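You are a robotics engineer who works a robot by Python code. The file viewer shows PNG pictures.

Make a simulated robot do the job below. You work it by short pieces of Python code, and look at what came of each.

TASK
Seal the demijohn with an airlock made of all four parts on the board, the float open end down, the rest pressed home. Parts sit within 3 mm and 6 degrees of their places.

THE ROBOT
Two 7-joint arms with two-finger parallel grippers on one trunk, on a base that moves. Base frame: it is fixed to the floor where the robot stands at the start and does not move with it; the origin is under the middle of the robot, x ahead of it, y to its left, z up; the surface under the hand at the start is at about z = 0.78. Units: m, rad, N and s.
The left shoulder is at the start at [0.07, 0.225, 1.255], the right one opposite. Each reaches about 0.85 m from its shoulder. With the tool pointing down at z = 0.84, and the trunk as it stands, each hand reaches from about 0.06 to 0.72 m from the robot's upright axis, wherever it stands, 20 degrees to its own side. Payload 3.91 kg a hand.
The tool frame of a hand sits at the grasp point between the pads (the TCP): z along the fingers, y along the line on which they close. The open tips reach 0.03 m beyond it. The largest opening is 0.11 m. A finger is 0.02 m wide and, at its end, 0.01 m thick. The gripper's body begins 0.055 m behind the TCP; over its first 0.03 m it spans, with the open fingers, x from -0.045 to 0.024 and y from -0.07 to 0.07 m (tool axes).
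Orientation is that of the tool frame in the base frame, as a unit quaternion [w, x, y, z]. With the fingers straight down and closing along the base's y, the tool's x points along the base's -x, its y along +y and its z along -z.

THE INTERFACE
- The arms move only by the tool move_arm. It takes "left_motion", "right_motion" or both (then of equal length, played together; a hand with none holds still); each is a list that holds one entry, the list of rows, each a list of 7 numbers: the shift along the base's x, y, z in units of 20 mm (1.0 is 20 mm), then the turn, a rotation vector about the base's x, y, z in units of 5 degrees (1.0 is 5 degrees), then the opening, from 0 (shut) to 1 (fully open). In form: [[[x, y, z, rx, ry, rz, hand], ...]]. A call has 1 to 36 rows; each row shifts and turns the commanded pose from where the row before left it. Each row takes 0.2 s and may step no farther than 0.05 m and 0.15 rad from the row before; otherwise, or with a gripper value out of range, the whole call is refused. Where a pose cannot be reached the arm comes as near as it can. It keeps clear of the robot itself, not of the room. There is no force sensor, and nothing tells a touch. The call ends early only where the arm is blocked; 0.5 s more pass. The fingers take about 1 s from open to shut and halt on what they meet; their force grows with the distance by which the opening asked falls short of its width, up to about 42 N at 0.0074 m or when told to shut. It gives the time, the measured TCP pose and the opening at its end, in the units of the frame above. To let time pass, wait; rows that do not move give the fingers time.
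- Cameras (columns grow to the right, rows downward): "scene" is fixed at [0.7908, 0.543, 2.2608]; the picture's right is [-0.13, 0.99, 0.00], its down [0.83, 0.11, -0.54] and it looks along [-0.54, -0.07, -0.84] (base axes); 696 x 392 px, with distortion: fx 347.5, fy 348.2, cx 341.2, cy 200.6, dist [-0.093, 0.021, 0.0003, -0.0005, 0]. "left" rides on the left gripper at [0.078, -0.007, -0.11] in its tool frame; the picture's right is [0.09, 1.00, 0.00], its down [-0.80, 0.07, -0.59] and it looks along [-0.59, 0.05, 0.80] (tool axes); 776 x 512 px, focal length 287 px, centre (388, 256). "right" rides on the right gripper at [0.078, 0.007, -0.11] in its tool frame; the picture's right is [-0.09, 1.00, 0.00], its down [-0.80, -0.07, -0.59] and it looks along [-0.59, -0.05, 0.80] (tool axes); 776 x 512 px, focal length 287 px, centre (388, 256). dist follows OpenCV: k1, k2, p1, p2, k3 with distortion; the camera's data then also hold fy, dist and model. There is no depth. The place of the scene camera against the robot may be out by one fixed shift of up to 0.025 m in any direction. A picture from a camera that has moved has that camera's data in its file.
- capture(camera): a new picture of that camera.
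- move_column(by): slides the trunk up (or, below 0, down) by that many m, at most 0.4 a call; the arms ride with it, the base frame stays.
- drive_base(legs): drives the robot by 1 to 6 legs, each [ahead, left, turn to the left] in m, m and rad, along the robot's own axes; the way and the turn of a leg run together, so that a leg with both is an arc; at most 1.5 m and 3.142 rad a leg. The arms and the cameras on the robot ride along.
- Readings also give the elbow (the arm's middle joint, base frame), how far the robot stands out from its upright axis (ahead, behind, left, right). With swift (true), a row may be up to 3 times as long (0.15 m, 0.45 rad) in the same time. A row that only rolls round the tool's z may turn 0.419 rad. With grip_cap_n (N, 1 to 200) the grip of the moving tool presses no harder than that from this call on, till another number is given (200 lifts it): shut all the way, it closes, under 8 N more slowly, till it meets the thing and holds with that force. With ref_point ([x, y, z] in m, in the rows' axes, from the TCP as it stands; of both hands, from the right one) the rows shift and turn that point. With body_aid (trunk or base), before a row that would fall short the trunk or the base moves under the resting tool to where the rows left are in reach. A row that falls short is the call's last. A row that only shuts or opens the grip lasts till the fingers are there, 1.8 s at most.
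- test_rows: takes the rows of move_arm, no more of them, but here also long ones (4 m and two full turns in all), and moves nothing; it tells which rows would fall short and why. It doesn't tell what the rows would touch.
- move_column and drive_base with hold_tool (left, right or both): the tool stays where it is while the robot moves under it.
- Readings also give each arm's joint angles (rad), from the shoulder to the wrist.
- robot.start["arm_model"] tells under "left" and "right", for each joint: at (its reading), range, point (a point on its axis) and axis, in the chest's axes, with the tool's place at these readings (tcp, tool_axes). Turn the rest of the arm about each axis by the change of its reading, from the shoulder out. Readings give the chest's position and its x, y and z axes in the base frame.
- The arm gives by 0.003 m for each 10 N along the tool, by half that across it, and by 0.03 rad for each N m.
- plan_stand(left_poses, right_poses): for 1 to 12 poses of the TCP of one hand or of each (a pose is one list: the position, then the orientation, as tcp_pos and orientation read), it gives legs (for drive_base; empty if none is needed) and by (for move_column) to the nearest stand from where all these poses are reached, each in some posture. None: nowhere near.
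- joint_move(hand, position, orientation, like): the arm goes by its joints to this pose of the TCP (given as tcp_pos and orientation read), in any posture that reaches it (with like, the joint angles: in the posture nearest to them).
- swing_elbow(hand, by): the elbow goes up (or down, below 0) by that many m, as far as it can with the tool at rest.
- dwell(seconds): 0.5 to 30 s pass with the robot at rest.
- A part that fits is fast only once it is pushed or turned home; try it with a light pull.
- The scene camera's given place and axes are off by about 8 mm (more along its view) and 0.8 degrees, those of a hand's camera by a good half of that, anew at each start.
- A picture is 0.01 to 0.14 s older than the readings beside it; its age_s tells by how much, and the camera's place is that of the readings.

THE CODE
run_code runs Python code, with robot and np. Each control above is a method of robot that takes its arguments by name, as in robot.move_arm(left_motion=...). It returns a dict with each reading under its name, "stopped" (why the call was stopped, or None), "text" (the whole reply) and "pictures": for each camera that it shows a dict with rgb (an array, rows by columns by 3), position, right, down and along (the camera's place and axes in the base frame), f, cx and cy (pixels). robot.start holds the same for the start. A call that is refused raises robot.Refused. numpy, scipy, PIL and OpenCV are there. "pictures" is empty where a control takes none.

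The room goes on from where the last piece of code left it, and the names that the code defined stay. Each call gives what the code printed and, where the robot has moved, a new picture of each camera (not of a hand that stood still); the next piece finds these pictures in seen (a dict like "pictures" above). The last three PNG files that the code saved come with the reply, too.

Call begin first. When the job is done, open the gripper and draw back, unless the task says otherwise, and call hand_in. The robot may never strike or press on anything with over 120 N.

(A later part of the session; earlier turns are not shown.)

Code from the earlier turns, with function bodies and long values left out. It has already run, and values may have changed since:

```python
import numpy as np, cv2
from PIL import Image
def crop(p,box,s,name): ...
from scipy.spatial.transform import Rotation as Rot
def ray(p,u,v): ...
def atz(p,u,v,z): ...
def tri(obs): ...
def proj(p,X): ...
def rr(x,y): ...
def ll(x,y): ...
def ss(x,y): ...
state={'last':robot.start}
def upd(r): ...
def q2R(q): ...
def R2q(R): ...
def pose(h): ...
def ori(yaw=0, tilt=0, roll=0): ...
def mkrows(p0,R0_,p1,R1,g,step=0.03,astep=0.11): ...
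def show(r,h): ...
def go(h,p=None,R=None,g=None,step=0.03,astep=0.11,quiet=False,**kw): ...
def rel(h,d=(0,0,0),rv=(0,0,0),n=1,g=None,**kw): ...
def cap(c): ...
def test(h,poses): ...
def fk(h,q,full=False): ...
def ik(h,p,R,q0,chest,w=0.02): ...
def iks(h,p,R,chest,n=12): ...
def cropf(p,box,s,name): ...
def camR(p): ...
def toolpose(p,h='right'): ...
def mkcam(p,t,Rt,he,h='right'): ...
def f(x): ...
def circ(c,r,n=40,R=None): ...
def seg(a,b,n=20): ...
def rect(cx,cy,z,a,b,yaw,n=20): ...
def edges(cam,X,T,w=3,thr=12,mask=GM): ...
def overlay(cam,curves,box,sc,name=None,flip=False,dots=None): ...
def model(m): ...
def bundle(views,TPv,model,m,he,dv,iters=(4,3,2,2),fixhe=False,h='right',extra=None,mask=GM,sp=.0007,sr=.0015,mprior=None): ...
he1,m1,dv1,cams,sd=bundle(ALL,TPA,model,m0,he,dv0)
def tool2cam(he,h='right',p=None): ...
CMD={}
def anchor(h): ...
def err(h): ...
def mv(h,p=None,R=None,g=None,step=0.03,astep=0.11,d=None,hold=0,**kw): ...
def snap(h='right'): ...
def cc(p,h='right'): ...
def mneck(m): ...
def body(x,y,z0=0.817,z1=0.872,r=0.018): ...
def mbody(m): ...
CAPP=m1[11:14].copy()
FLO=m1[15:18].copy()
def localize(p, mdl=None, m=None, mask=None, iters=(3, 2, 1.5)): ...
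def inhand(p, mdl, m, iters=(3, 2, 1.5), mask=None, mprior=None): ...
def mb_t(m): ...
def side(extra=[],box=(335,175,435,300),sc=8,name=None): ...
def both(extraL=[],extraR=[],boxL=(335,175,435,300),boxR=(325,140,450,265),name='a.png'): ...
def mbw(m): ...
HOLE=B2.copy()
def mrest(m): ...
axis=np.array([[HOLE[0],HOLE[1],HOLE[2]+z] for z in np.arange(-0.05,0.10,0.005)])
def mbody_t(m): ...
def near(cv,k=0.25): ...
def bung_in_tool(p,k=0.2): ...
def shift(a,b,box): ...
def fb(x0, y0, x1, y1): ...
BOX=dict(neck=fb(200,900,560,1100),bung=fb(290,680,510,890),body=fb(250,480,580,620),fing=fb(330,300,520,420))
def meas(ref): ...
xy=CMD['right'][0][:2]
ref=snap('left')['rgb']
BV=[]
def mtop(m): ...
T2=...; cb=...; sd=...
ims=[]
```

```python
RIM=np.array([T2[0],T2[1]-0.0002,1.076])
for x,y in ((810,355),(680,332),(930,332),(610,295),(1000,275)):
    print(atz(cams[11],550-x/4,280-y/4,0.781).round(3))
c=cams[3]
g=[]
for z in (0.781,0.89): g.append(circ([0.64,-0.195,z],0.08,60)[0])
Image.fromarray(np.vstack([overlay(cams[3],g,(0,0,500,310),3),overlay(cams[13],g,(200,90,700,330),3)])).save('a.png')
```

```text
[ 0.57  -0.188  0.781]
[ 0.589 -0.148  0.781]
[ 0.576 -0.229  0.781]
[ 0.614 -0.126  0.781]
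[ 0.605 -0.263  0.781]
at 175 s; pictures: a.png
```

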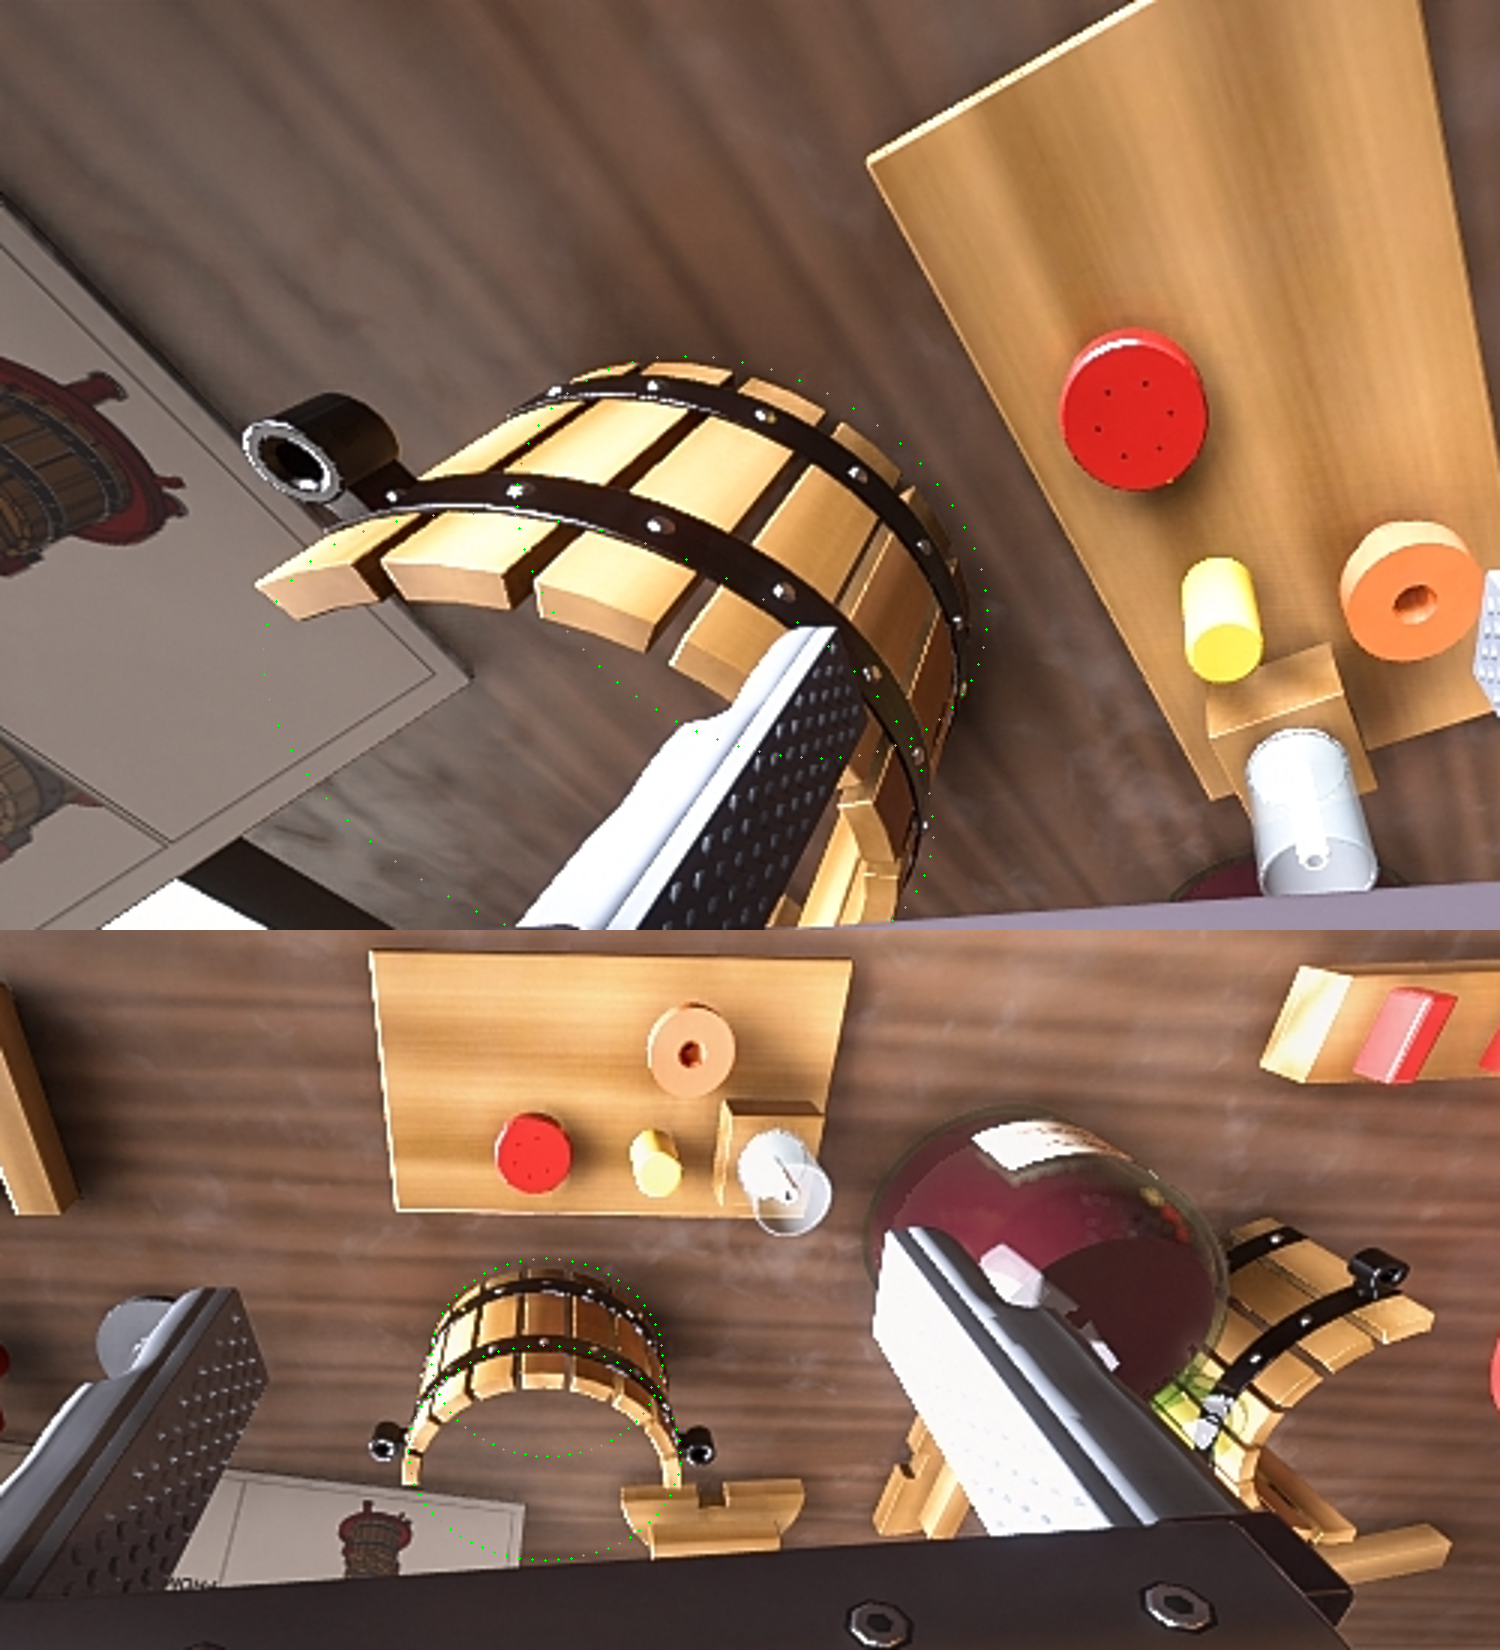

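```python
mv('right',[0.50,-0.05,1.14],ori(10,10),g=0.37)
mv('right',[FLO[0],FLO[1],1.0],ori(0,0))
mv('right',[FLO[0],FLO[1],0.885],ori(0,0))
p=snap(); c=localize(p,mrest); print(state['last']['right_joint angles'])
overlay(c,[k[0] for k in mrest(0)],(240,100,500,310),5,'a.png')
```

```text
right t 176.4 cmd [ 0.5  -0.05  1.14] err mm,mrad [-0.8 -1.  -0.8] [ 1. -0.  0.] w 0.0405 
right t 178.2 cmd [ 0.4957 -0.118   1.    ] err mm,mrad [ 0.2  1.5 -0.8] [-2.  0.  0.] w 0.0405 
right t 179.6 cmd [ 0.4957 -0.118   0.885 ] err mm,mrad [-0.2 -0.1 -0.4] [-2.  0.  0.] w 0.0405 
n 105 med 0.186
tool [ 0.496 -0.119  0.884] vs cmd mm [ 0.3 -1.  -1. ] mrad [-2.  0. -1.]
[1.316, 0.517, -2.206, 0.997, -0.798, 0.178, 2.197]
at 180 s; pictures: scene, right, a.png
```

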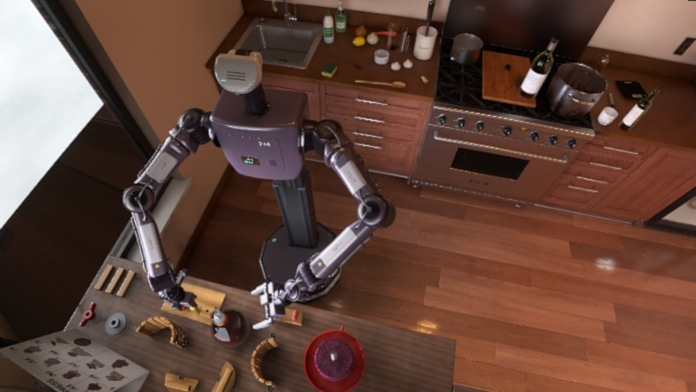

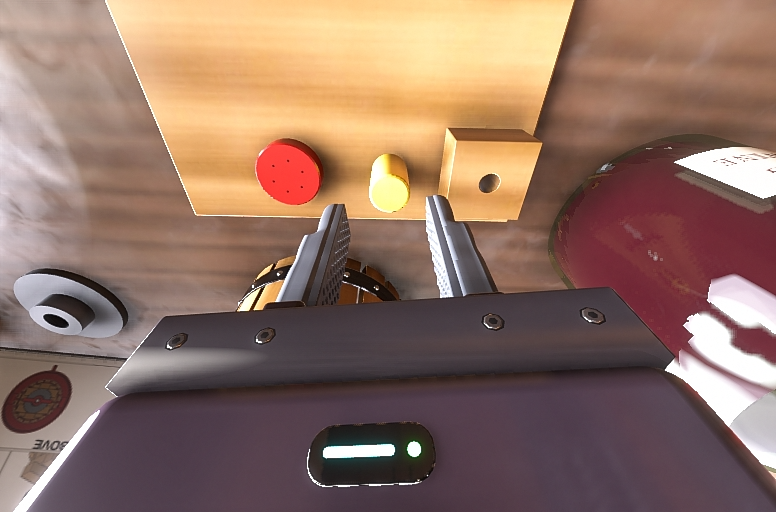

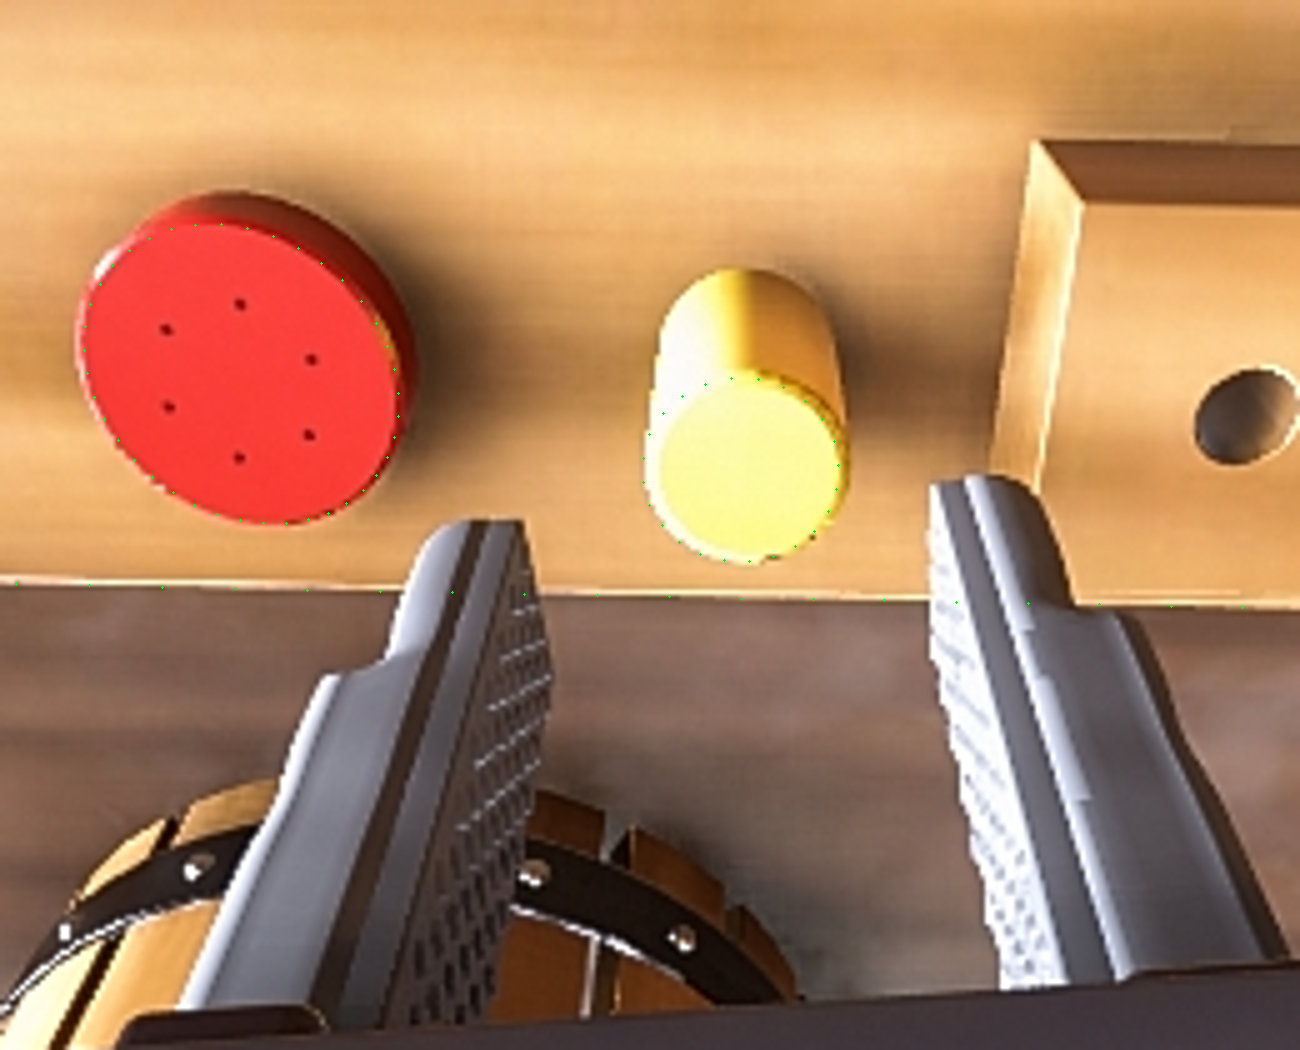

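```python
mv('right',[FLO[0],FLO[1]+0.001,0.8495],step=0.012)
p=snap(); c=localize(p,mrest)
a=overlay(c,[k[0] for k in mrest(0)],(320,140,450,280),6)
mv('right',g=0.27)
mv('right',g=0.0,grip_cap_n=5)
mv('right',g=0.0,hold=2,grip_cap_n=10)
mv('right',d=[0,0,0.04],step=0.01)
p=snap()
def mfl_t(m):
    top=np.array(m[:3]); R=Rot.from_rotvec([m[3],m[4],0]); ax=R.apply([0,0,1])
    return [circ(top,0.0119,40,R),near(circ(top+ax*0.04,0.0122,40,R),-0.1)]
hf,ct=inhand(p,mfl_t,[0,0,0.0195,0,0],mprior=np.array([.003,.003,.001,.03,.03])); print(hf.round(4))
b=overlay(ct,[k[0] for k in mfl_t(hf)],(320,140,450,280),6)
Image.fromarray(np.hstack([a,b])).save('a.png')
```

```text
right t 181.1 cmd [ 0.4957 -0.117   0.8495] err mm,mrad [-0.1  0.4  0. ] [-2.  0.  0.] w 0.0405 
n 93 med 0.23
tool [ 0.4955 -0.1165  0.8497] vs cmd mm [-0.2  0.5  0.2] mrad [-4.  0. -0.]
right t 182.4 cmd [ 0.4957 -0.117   0.8495] err mm,mrad [-1.  -0.6  0.5] [-2.  0.  0.] w 0.0298 
right t 184.5 cmd [ 0.4957 -0.117   0.8495] err mm,mrad [1.8 1.  0.5] [ 0. -2.  0.] w 0.025 
right t 185.2 cmd [ 0.4957 -0.117   0.8495] err mm,mrad [1.5 0.7 0.5] [ 0. -2.  0.] w 0.0249 
right t 186.6 cmd [ 0.4957 -0.117   0.8895] err mm,mrad [-0.2 -1.5 -0.3] [ 0. -2.  0.] w 0.0249 
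n 50 med 0.186
[0.     0.0007 0.0195 0.0234 0.0175]
at 187 s; pictures: scene, right, a.png
```

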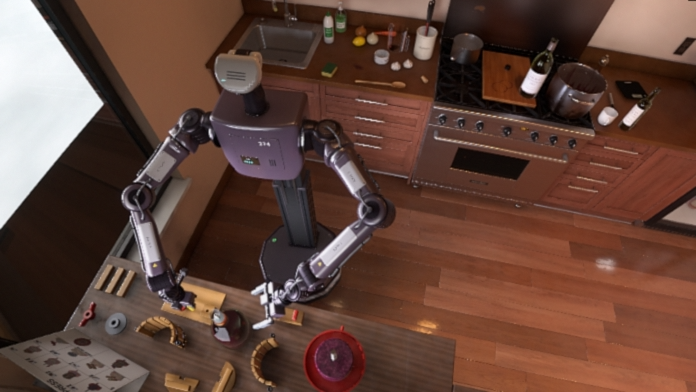

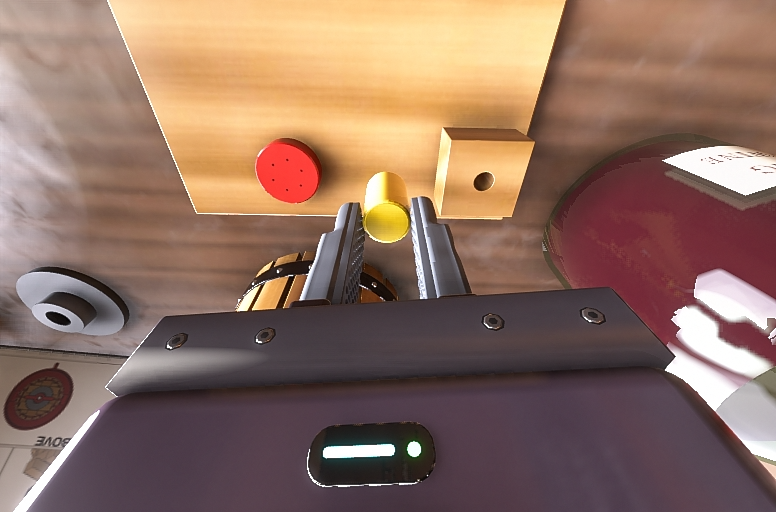

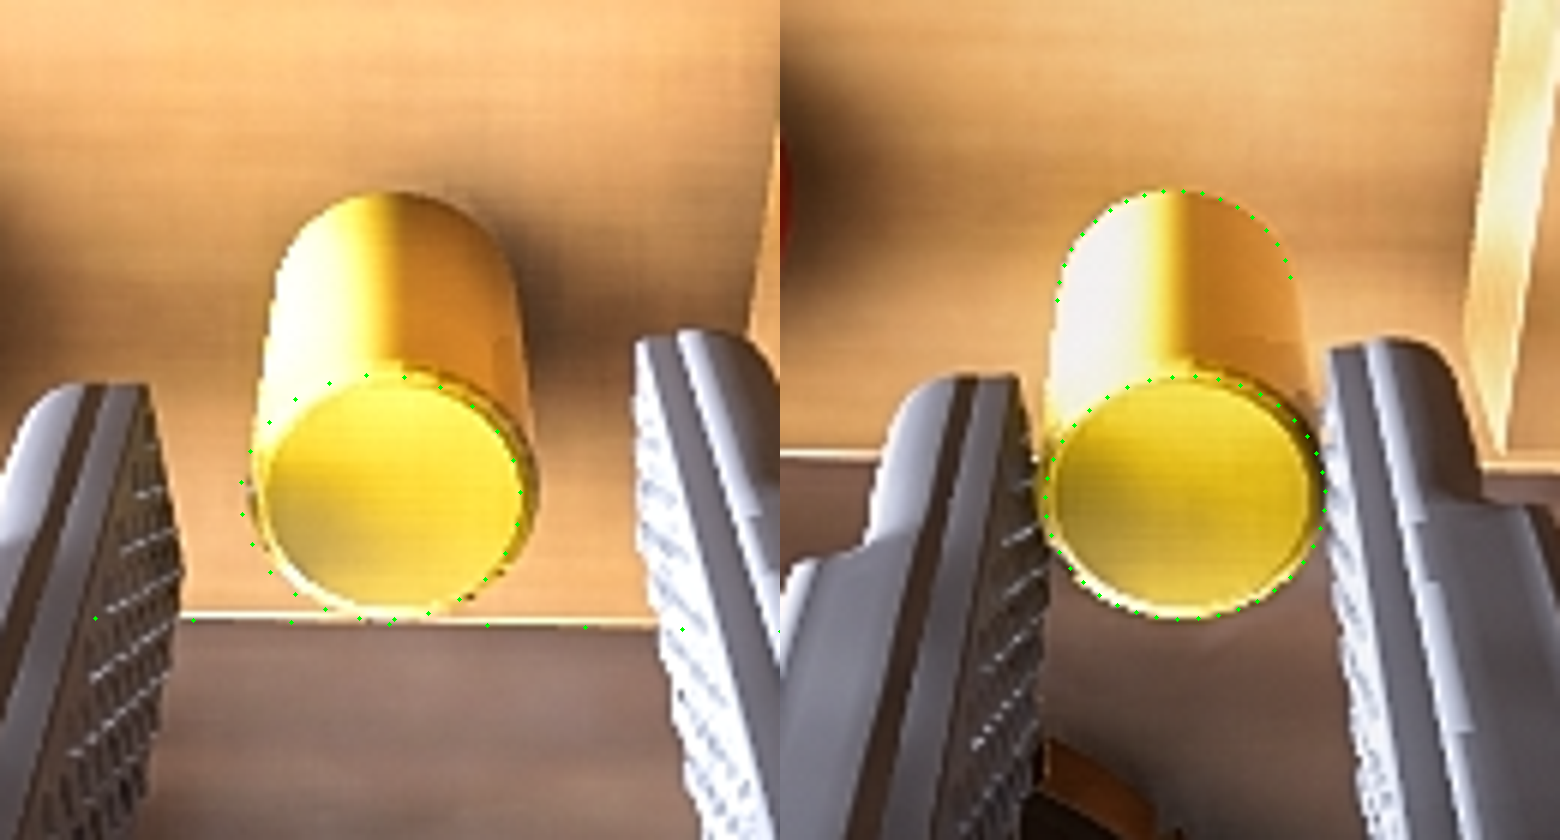

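```python
test('right',[([0.495,-0.10,1.165],ori(10)),([RIM[0],RIM[1],1.165],ori(18)),([RIM[0],RIM[1],1.10],ori(18))])
mv('right',[0.495,-0.10,1.165],ori(10))
mv('right',[RIM[0],RIM[1],1.165],ori(18))
mv('right',[RIM[0],RIM[1],1.139],ori(18),step=0.01)
print(state['last']['right_joint angles'])
cl,c,p=both([axis],[k[0] for k in mtop(RIM)],boxR=(325,115,450,265))
print(inhand(p,mfl_t,hf,mprior=np.array([.003,.003,.001,.03,.03]))[0].round(4))
```

```text
14 every row is in reach
right t 189.6 cmd [ 0.495 -0.1    1.165] err mm,mrad [-0.1  0.4  2.2] [ 2. -2.  2.] w 0.0249 
right t 191.5 cmd [0.5588 0.08   1.165 ] err mm,mrad [2.3 3.5 0.8] [-2. -2. -1.] w 0.0249 
right t 193.3 cmd [0.5588 0.08   1.139 ] err mm,mrad [1.  1.5 1.8] [ 4. -1. -1.] w 0.0249 
[1.81, 0.171, -2.115, 1.098, -1.213, 0.433, 2.196]
tool [0.5597 0.081  1.141 ] vs cmd [0.9 1.  2. ]
n 45 med 0.207
[0.0001 0.0008 0.0194 0.0188 0.0248]
at 194 s; pictures: scene, right, a.png
```

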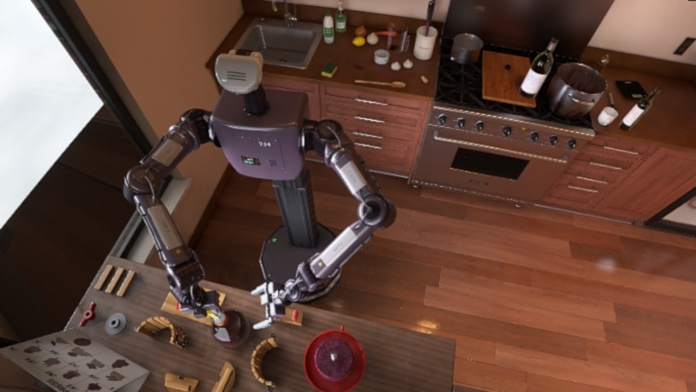

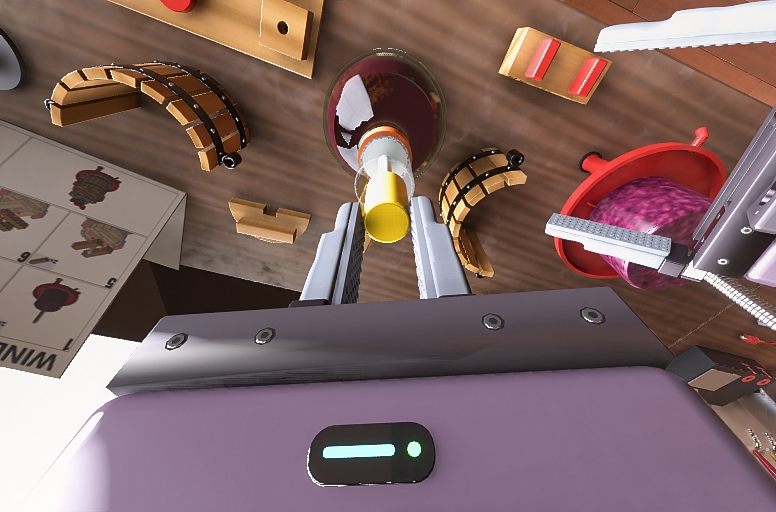

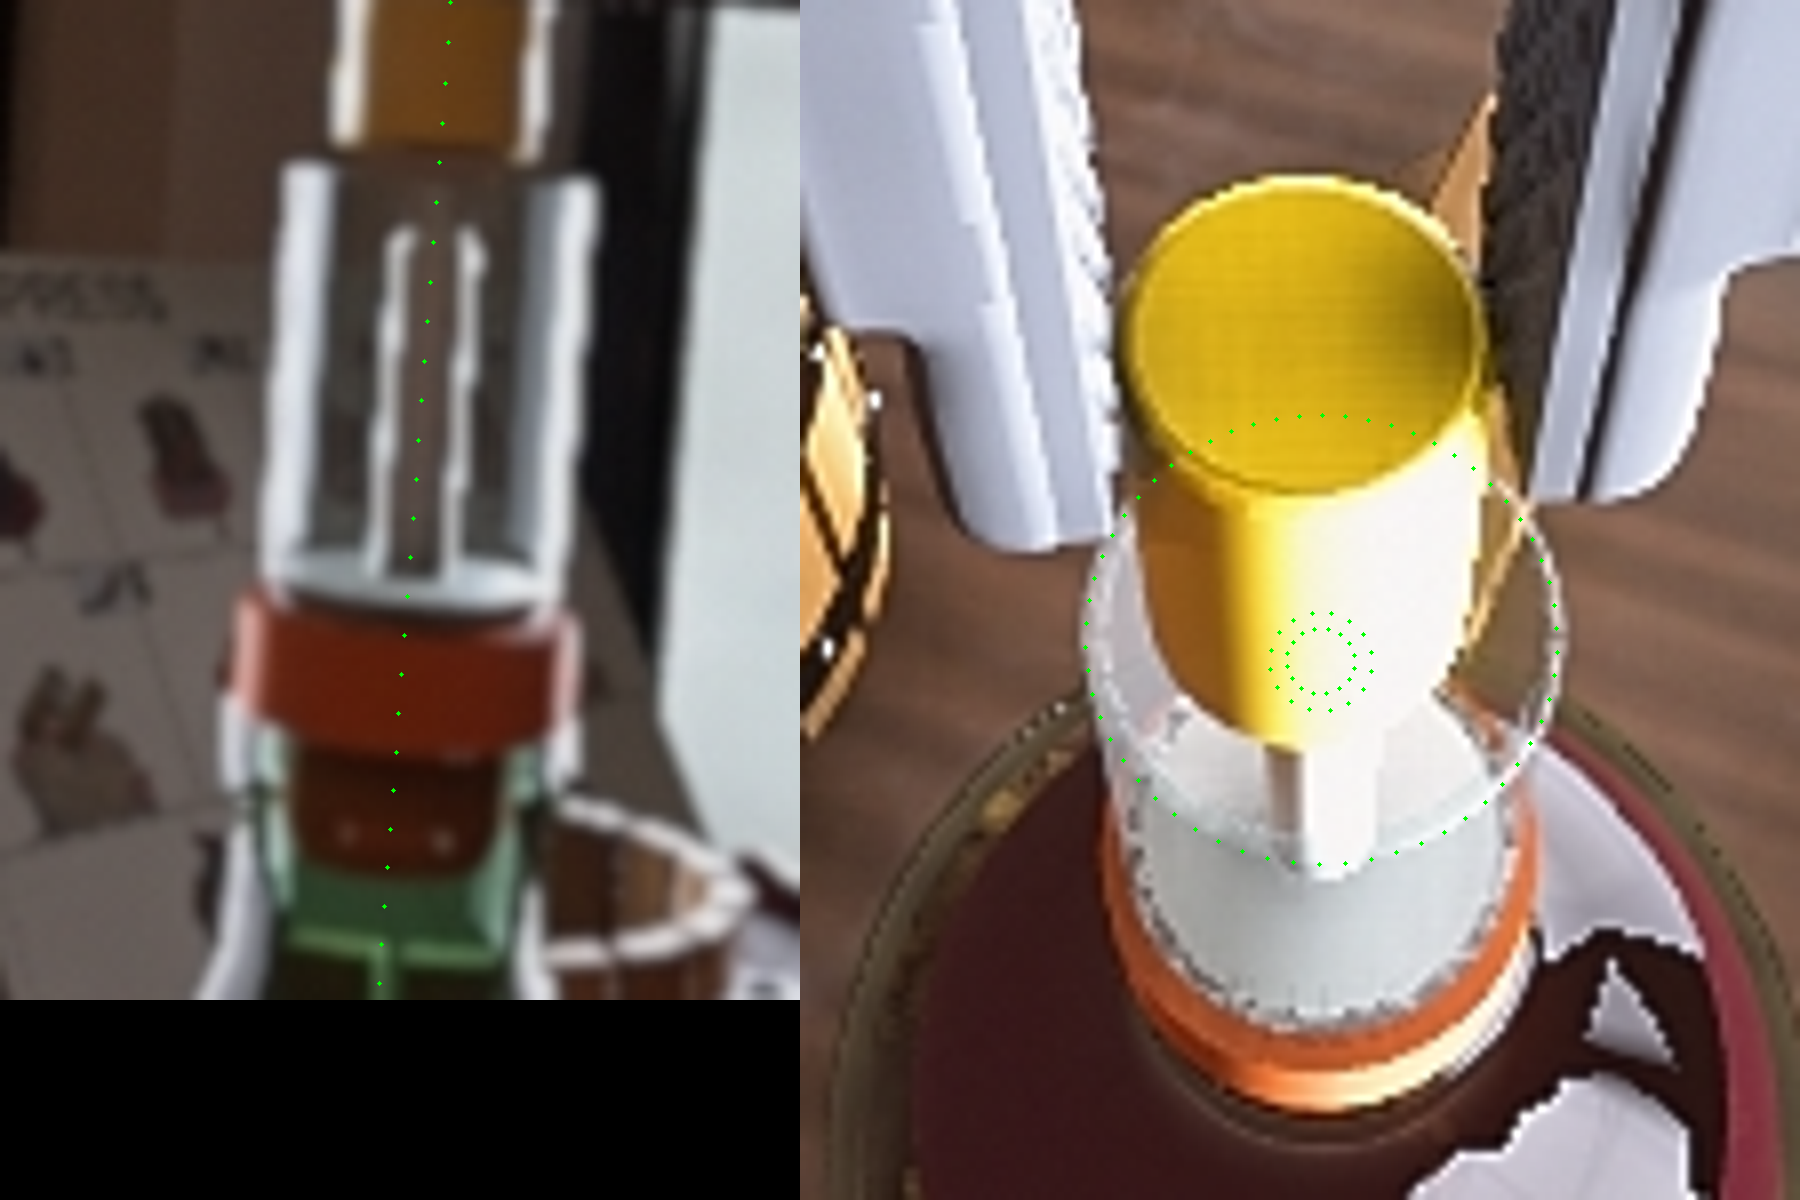

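```python
Rt=CMD['right'][1]
mv('right',d=Rt.apply([0.0005,-0.001,0])+[0,0,-0.006],step=0.002)
mv('right',d=[0,0,-0.012],step=0.003)
cl,c,p=both([axis],[k[0] for k in mtop(RIM)],boxR=(325,115,450,265))
print(inhand(p,mfl_t,hf,mprior=np.array([.003,.003,.001,.03,.03]))[0].round(4))
```

```text
right t 195.3 cmd [0.5586 0.0789 1.133 ] err mm,mrad [ 1.1  0.8 -0.1] [ 4.  1. -1.] w 0.0249 
right t 196.8 cmd [0.5586 0.0789 1.121 ] err mm,mrad [-0.4  1.5 -1.4] [ 2. -2.  1.] w 0.0249 
tool [0.5583 0.0801 1.1199] vs cmd [-0.3  1.2 -1.1]
n 44 med 0.3
[0.     0.0008 0.0194 0.0201 0.0241]
at 198 s; pictures: scene, right, a.png
```

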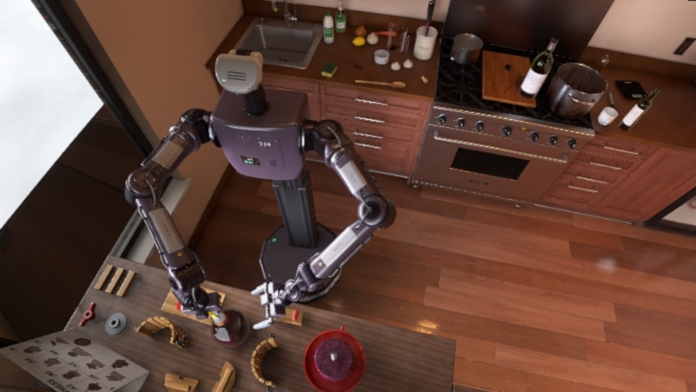

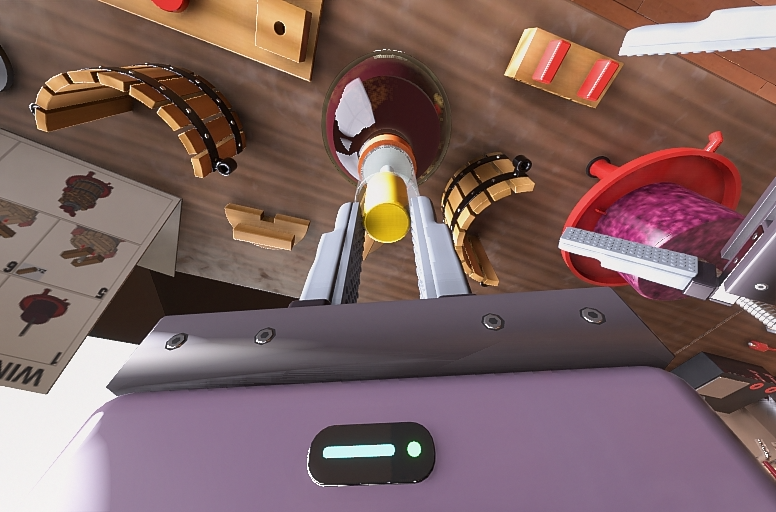

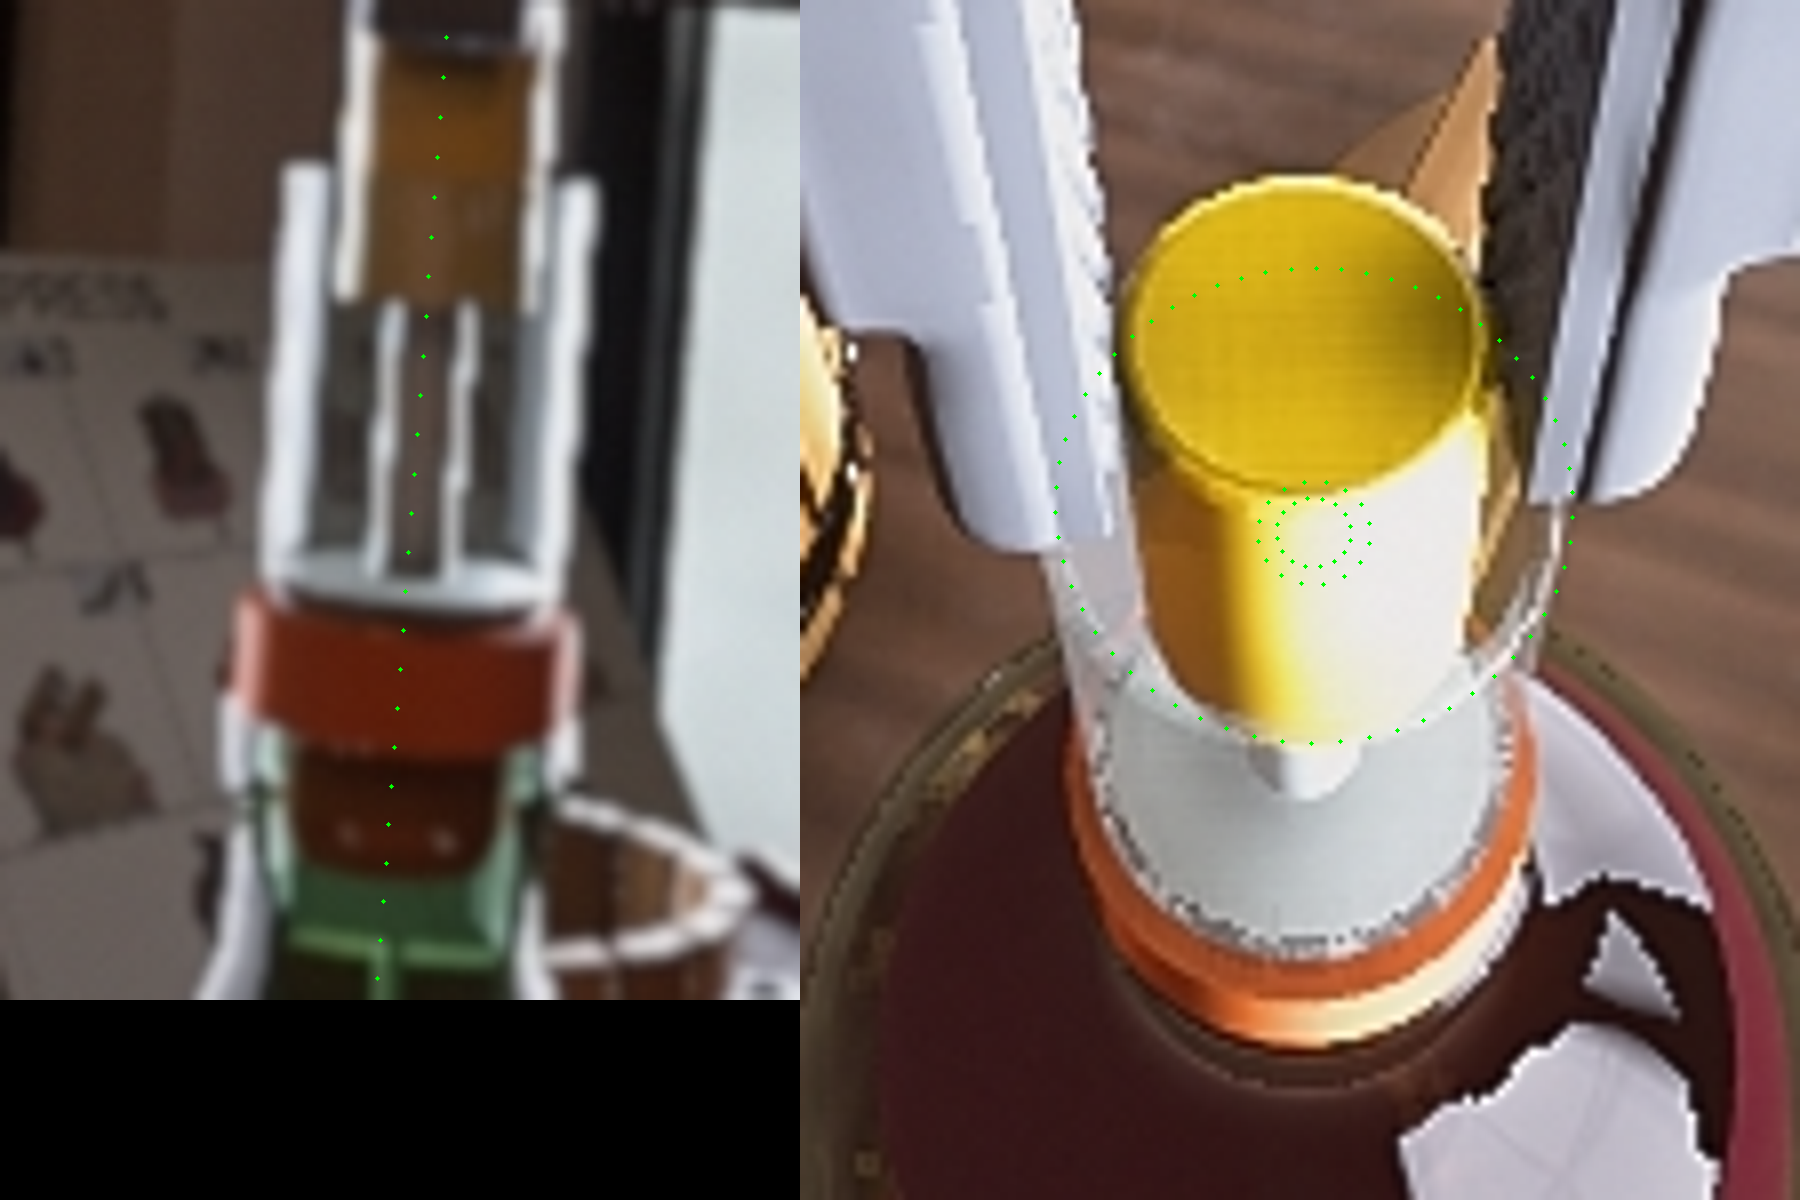

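```python
mv('right',d=Rt.apply([-0.0009,0,0])+[0,0,-0.013],step=0.003)
cl,c,p=both([axis],[k[0] for k in mtop(RIM)],boxR=(325,115,450,265))
```

```text
right t 199.0 cmd [0.5595 0.0792 1.108 ] err mm,mrad [-0.4  0.8 -1.9] [ 4.  1. -1.] w 0.0249 
tool [0.5585 0.0794 1.1068] vs cmd [-1.   0.2 -1.2]
at 200 s; pictures: scene, right, a.png
```

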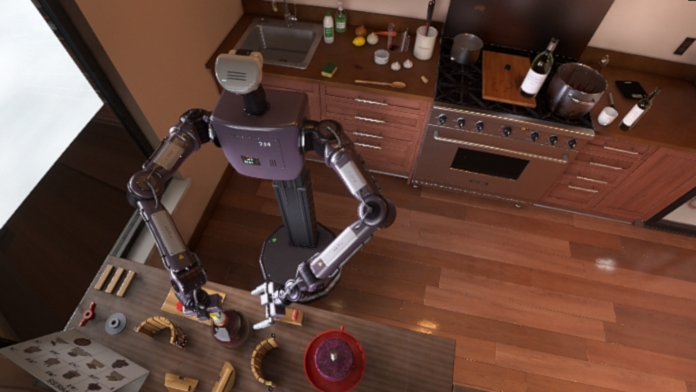

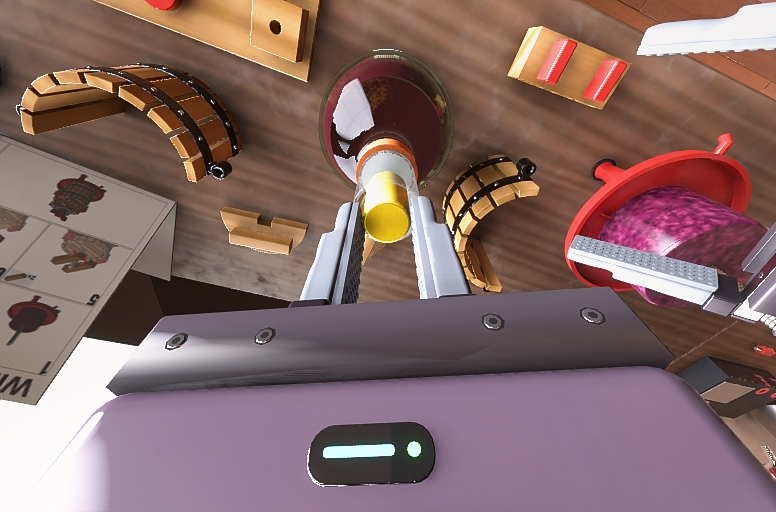

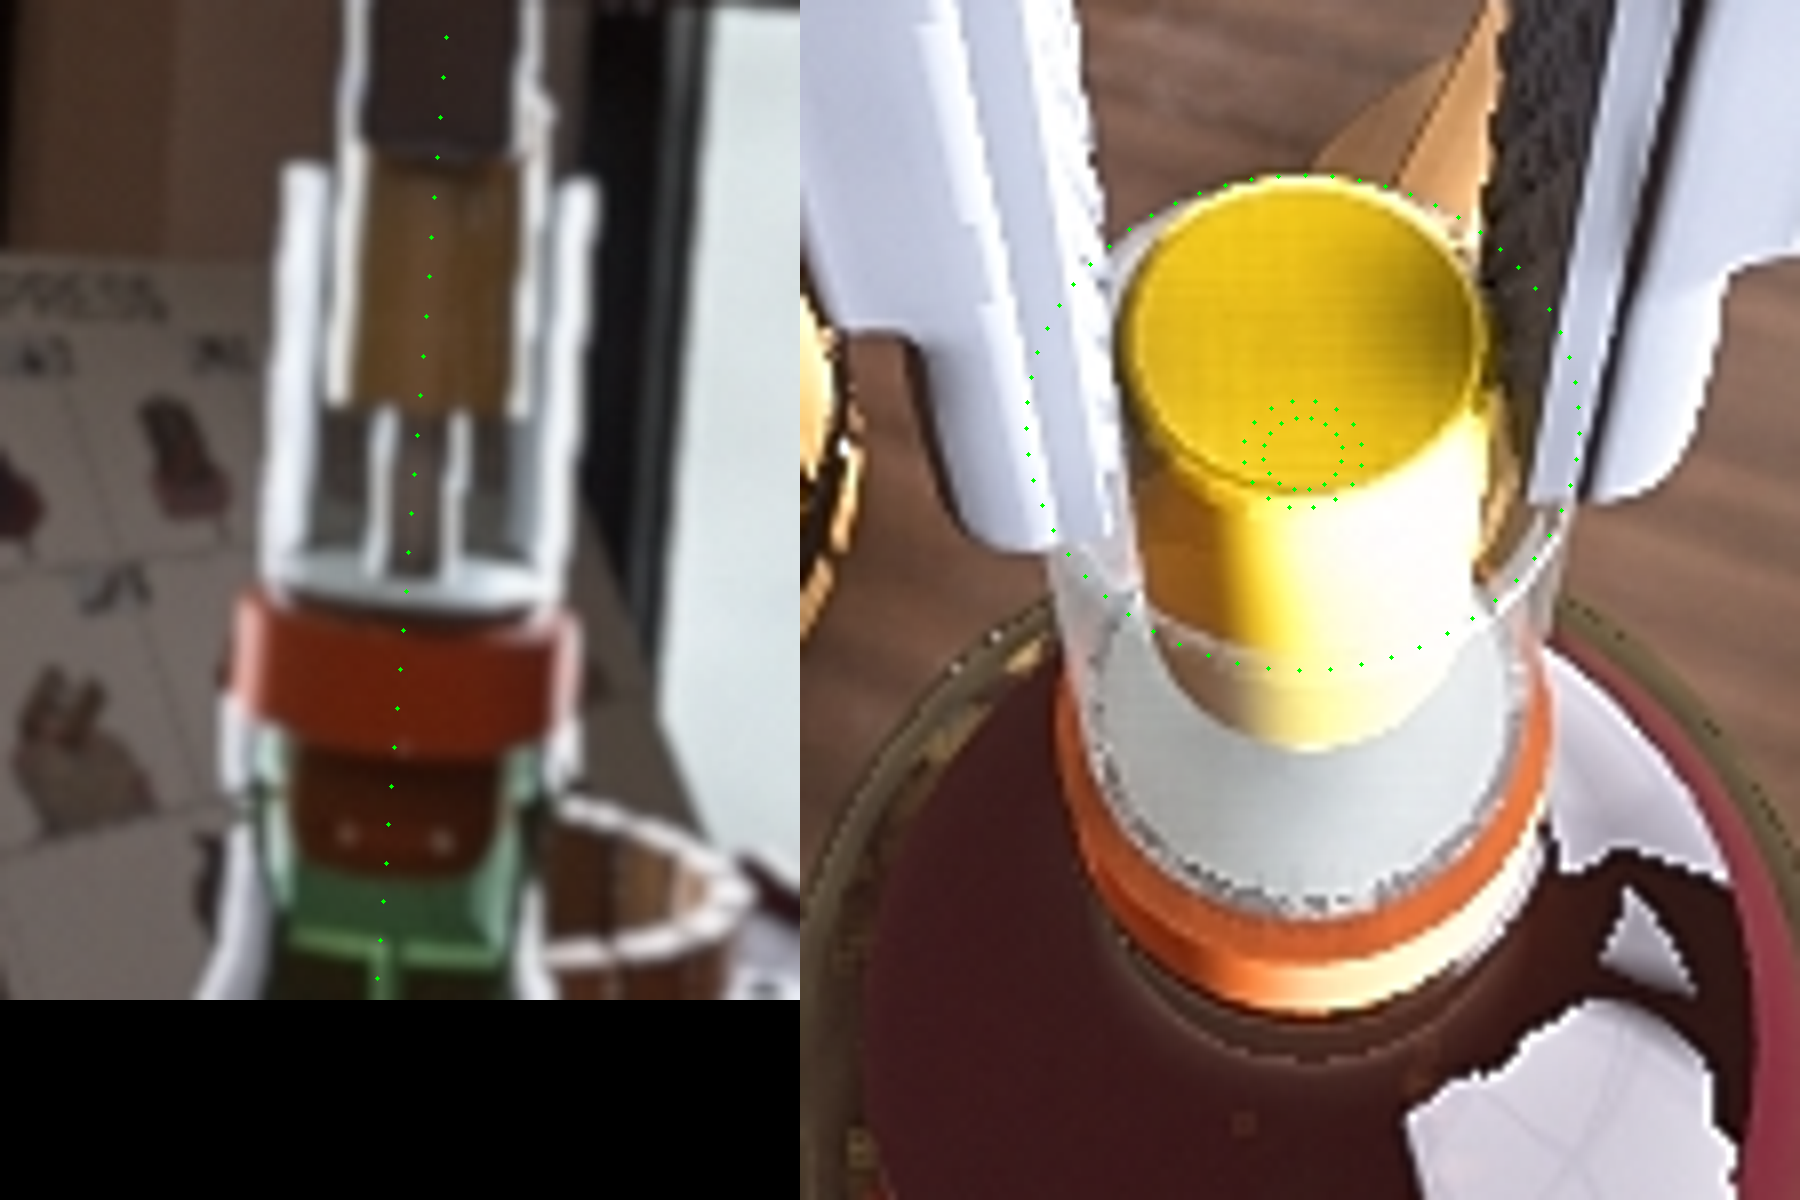

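```python
mv('right',d=Rt.apply([-0.0004,0,0])+[0,0,-0.0003])
mv('right',g=0.28,hold=0)
mv('right',d=[0,0,0.03],step=0.008,g=0.28)
mv('right',g=0.58)
cl,c,p=both([axis],[k[0] for k in mtop(RIM)[:1]],boxR=(325,115,450,265))
```

```text
right t 200.5 cmd [0.5599 0.0793 1.1077] err mm,mrad [0.9 1.9 0.1] [ 2. -2.  1.] w 0.0249 
right t 201.3 cmd [0.5599 0.0793 1.1077] err mm,mrad [1.1 1.8 0.3] [ 2. -2.  1.] w 0.0309 
right t 202.5 cmd [0.5599 0.0793 1.1377] err mm,mrad [-0.7  1.6  0.2] [ 2. -2.  1.] w 0.0309 
right t 203.3 cmd [0.5599 0.0793 1.1377] err mm,mrad [-0.6  0.9 -0. ] [-0.  2. -3.] w 0.0636 
tool [0.5597 0.08   1.1376] vs cmd [-0.2  0.7 -0.1]
at 204 s; pictures: scene, right, a.png
```

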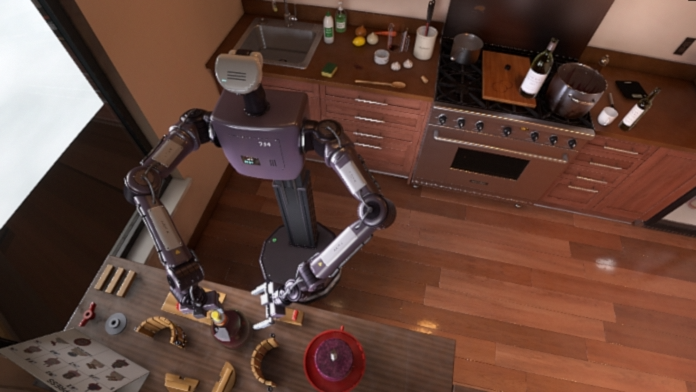

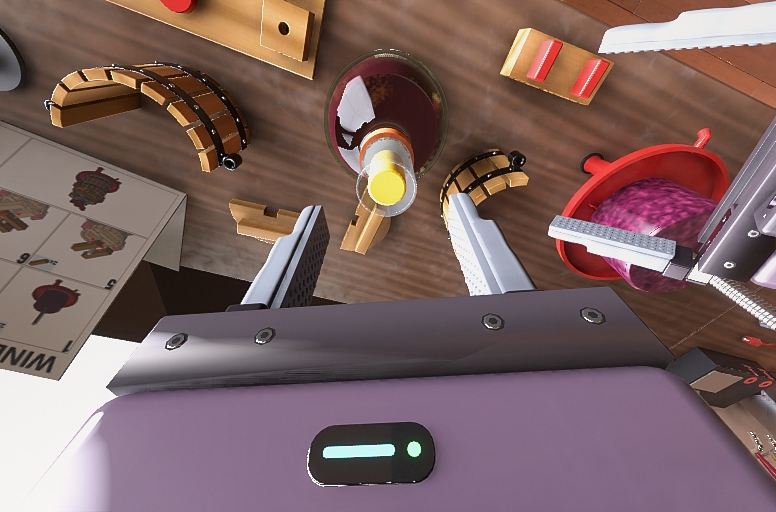

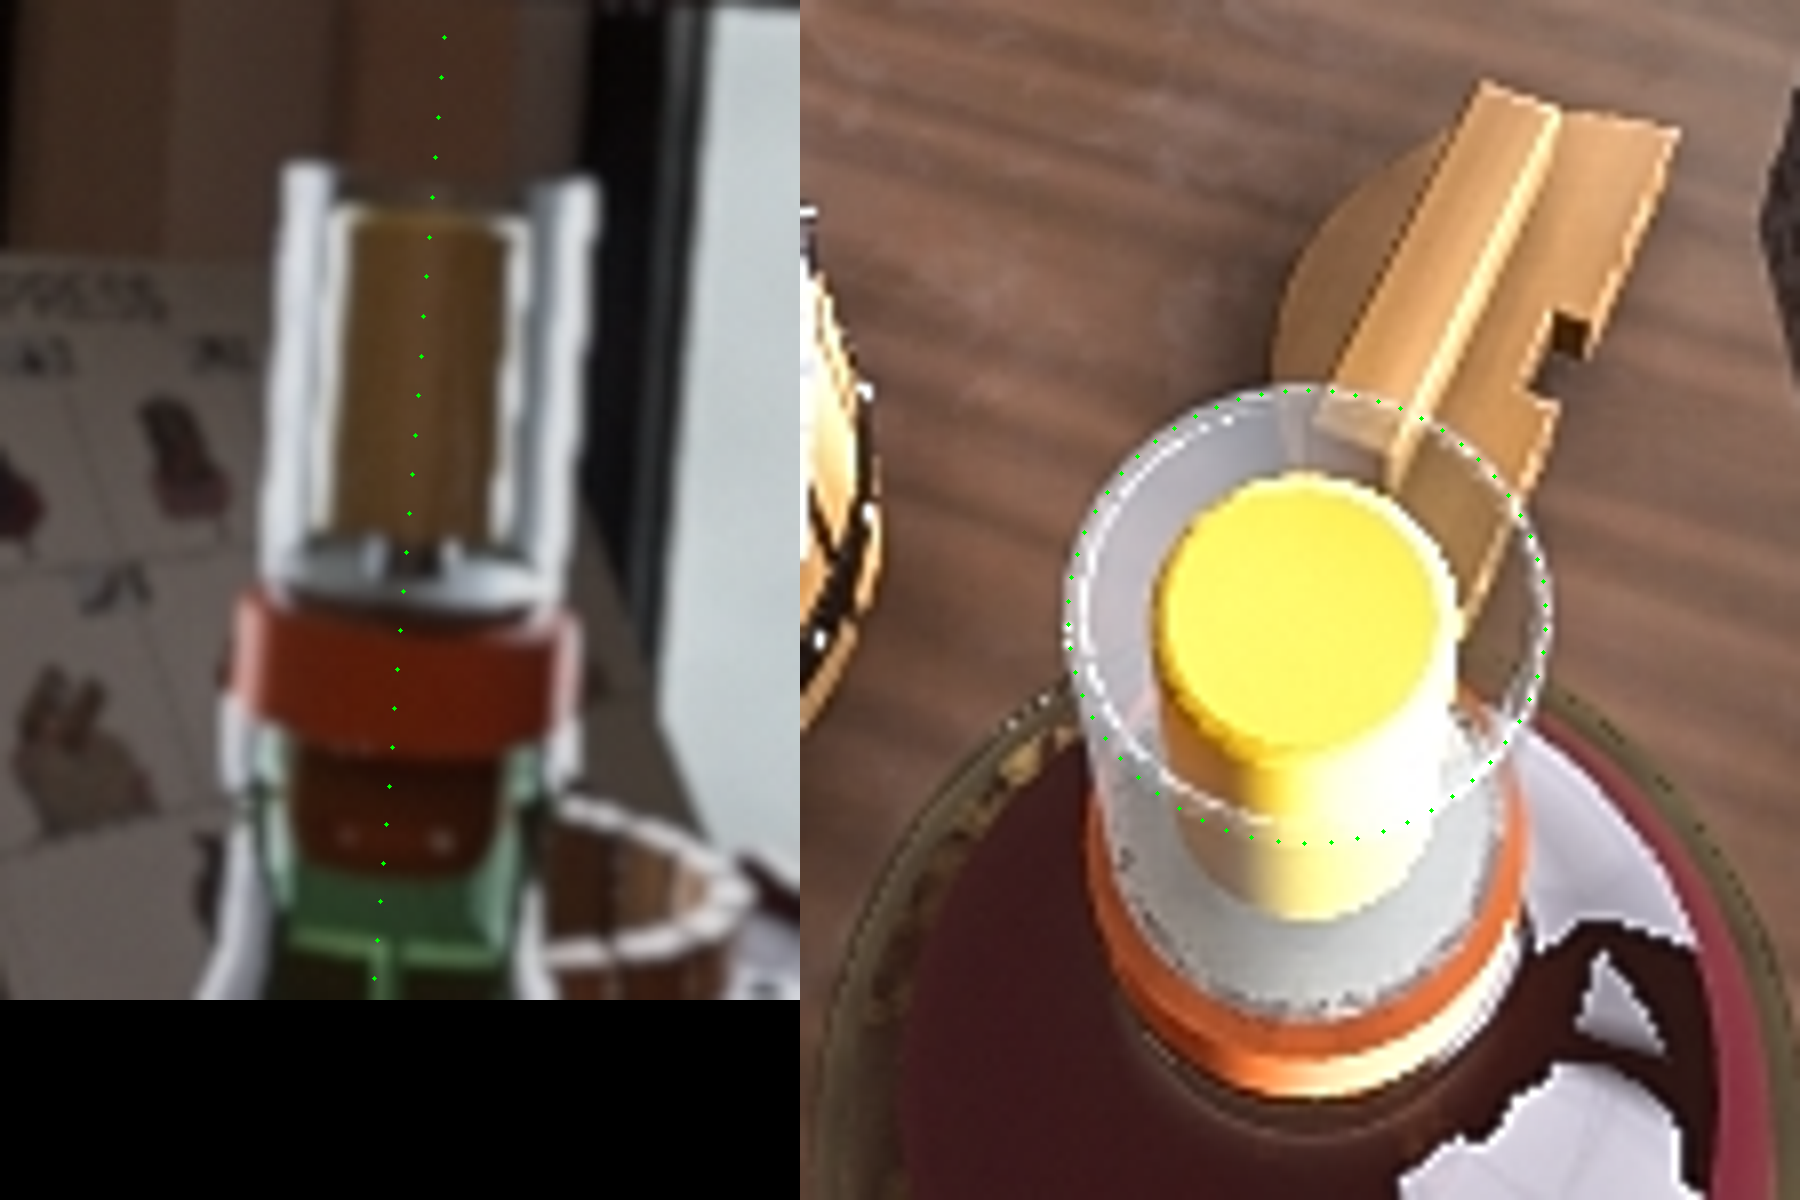

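```python
mv('right',[0.50,-0.08,1.14],ori(10,5),g=0.6)
mv('right',[CAPP[0],CAPP[1],1.0],ori(0,0))
mv('right',[CAPP[0],CAPP[1],0.86],ori(0,0))
def mrest2(m):
    M=model(m1); return [M[0],M[3]]
p=snap(); c=localize(p,mrest2); print(state['last']['right_joint angles'])
overlay(c,[k[0] for k in mrest2(0)],(260,100,520,310),5,'a.png')
```

```text
right t 207.1 cmd [ 0.5  -0.08  1.14] err mm,mrad [ 1.1  0.5 -0.8] [ 1. -1. -4.] w 0.0656 
right t 208.9 cmd [ 0.4887 -0.1857  1.    ] err mm,mrad [-1.8  2.  -0.7] [ 2. -2.  4.] w 0.0656 
right t 210.5 cmd [ 0.4887 -0.1857  0.86  ] err mm,mrad [-0.4  2.9  1.3] [ 2. -2.  4.] w 0.0656 
n 86 med 0.229
tool [ 0.4875 -0.1835  0.8613] vs cmd mm [-1.2  2.2  1.3] mrad [ 2. -1.  4.]
[1.216, 0.569, -2.18, 0.845, -0.744, 0.241, 2.044]
at 211 s; pictures: scene, right, a.png
```

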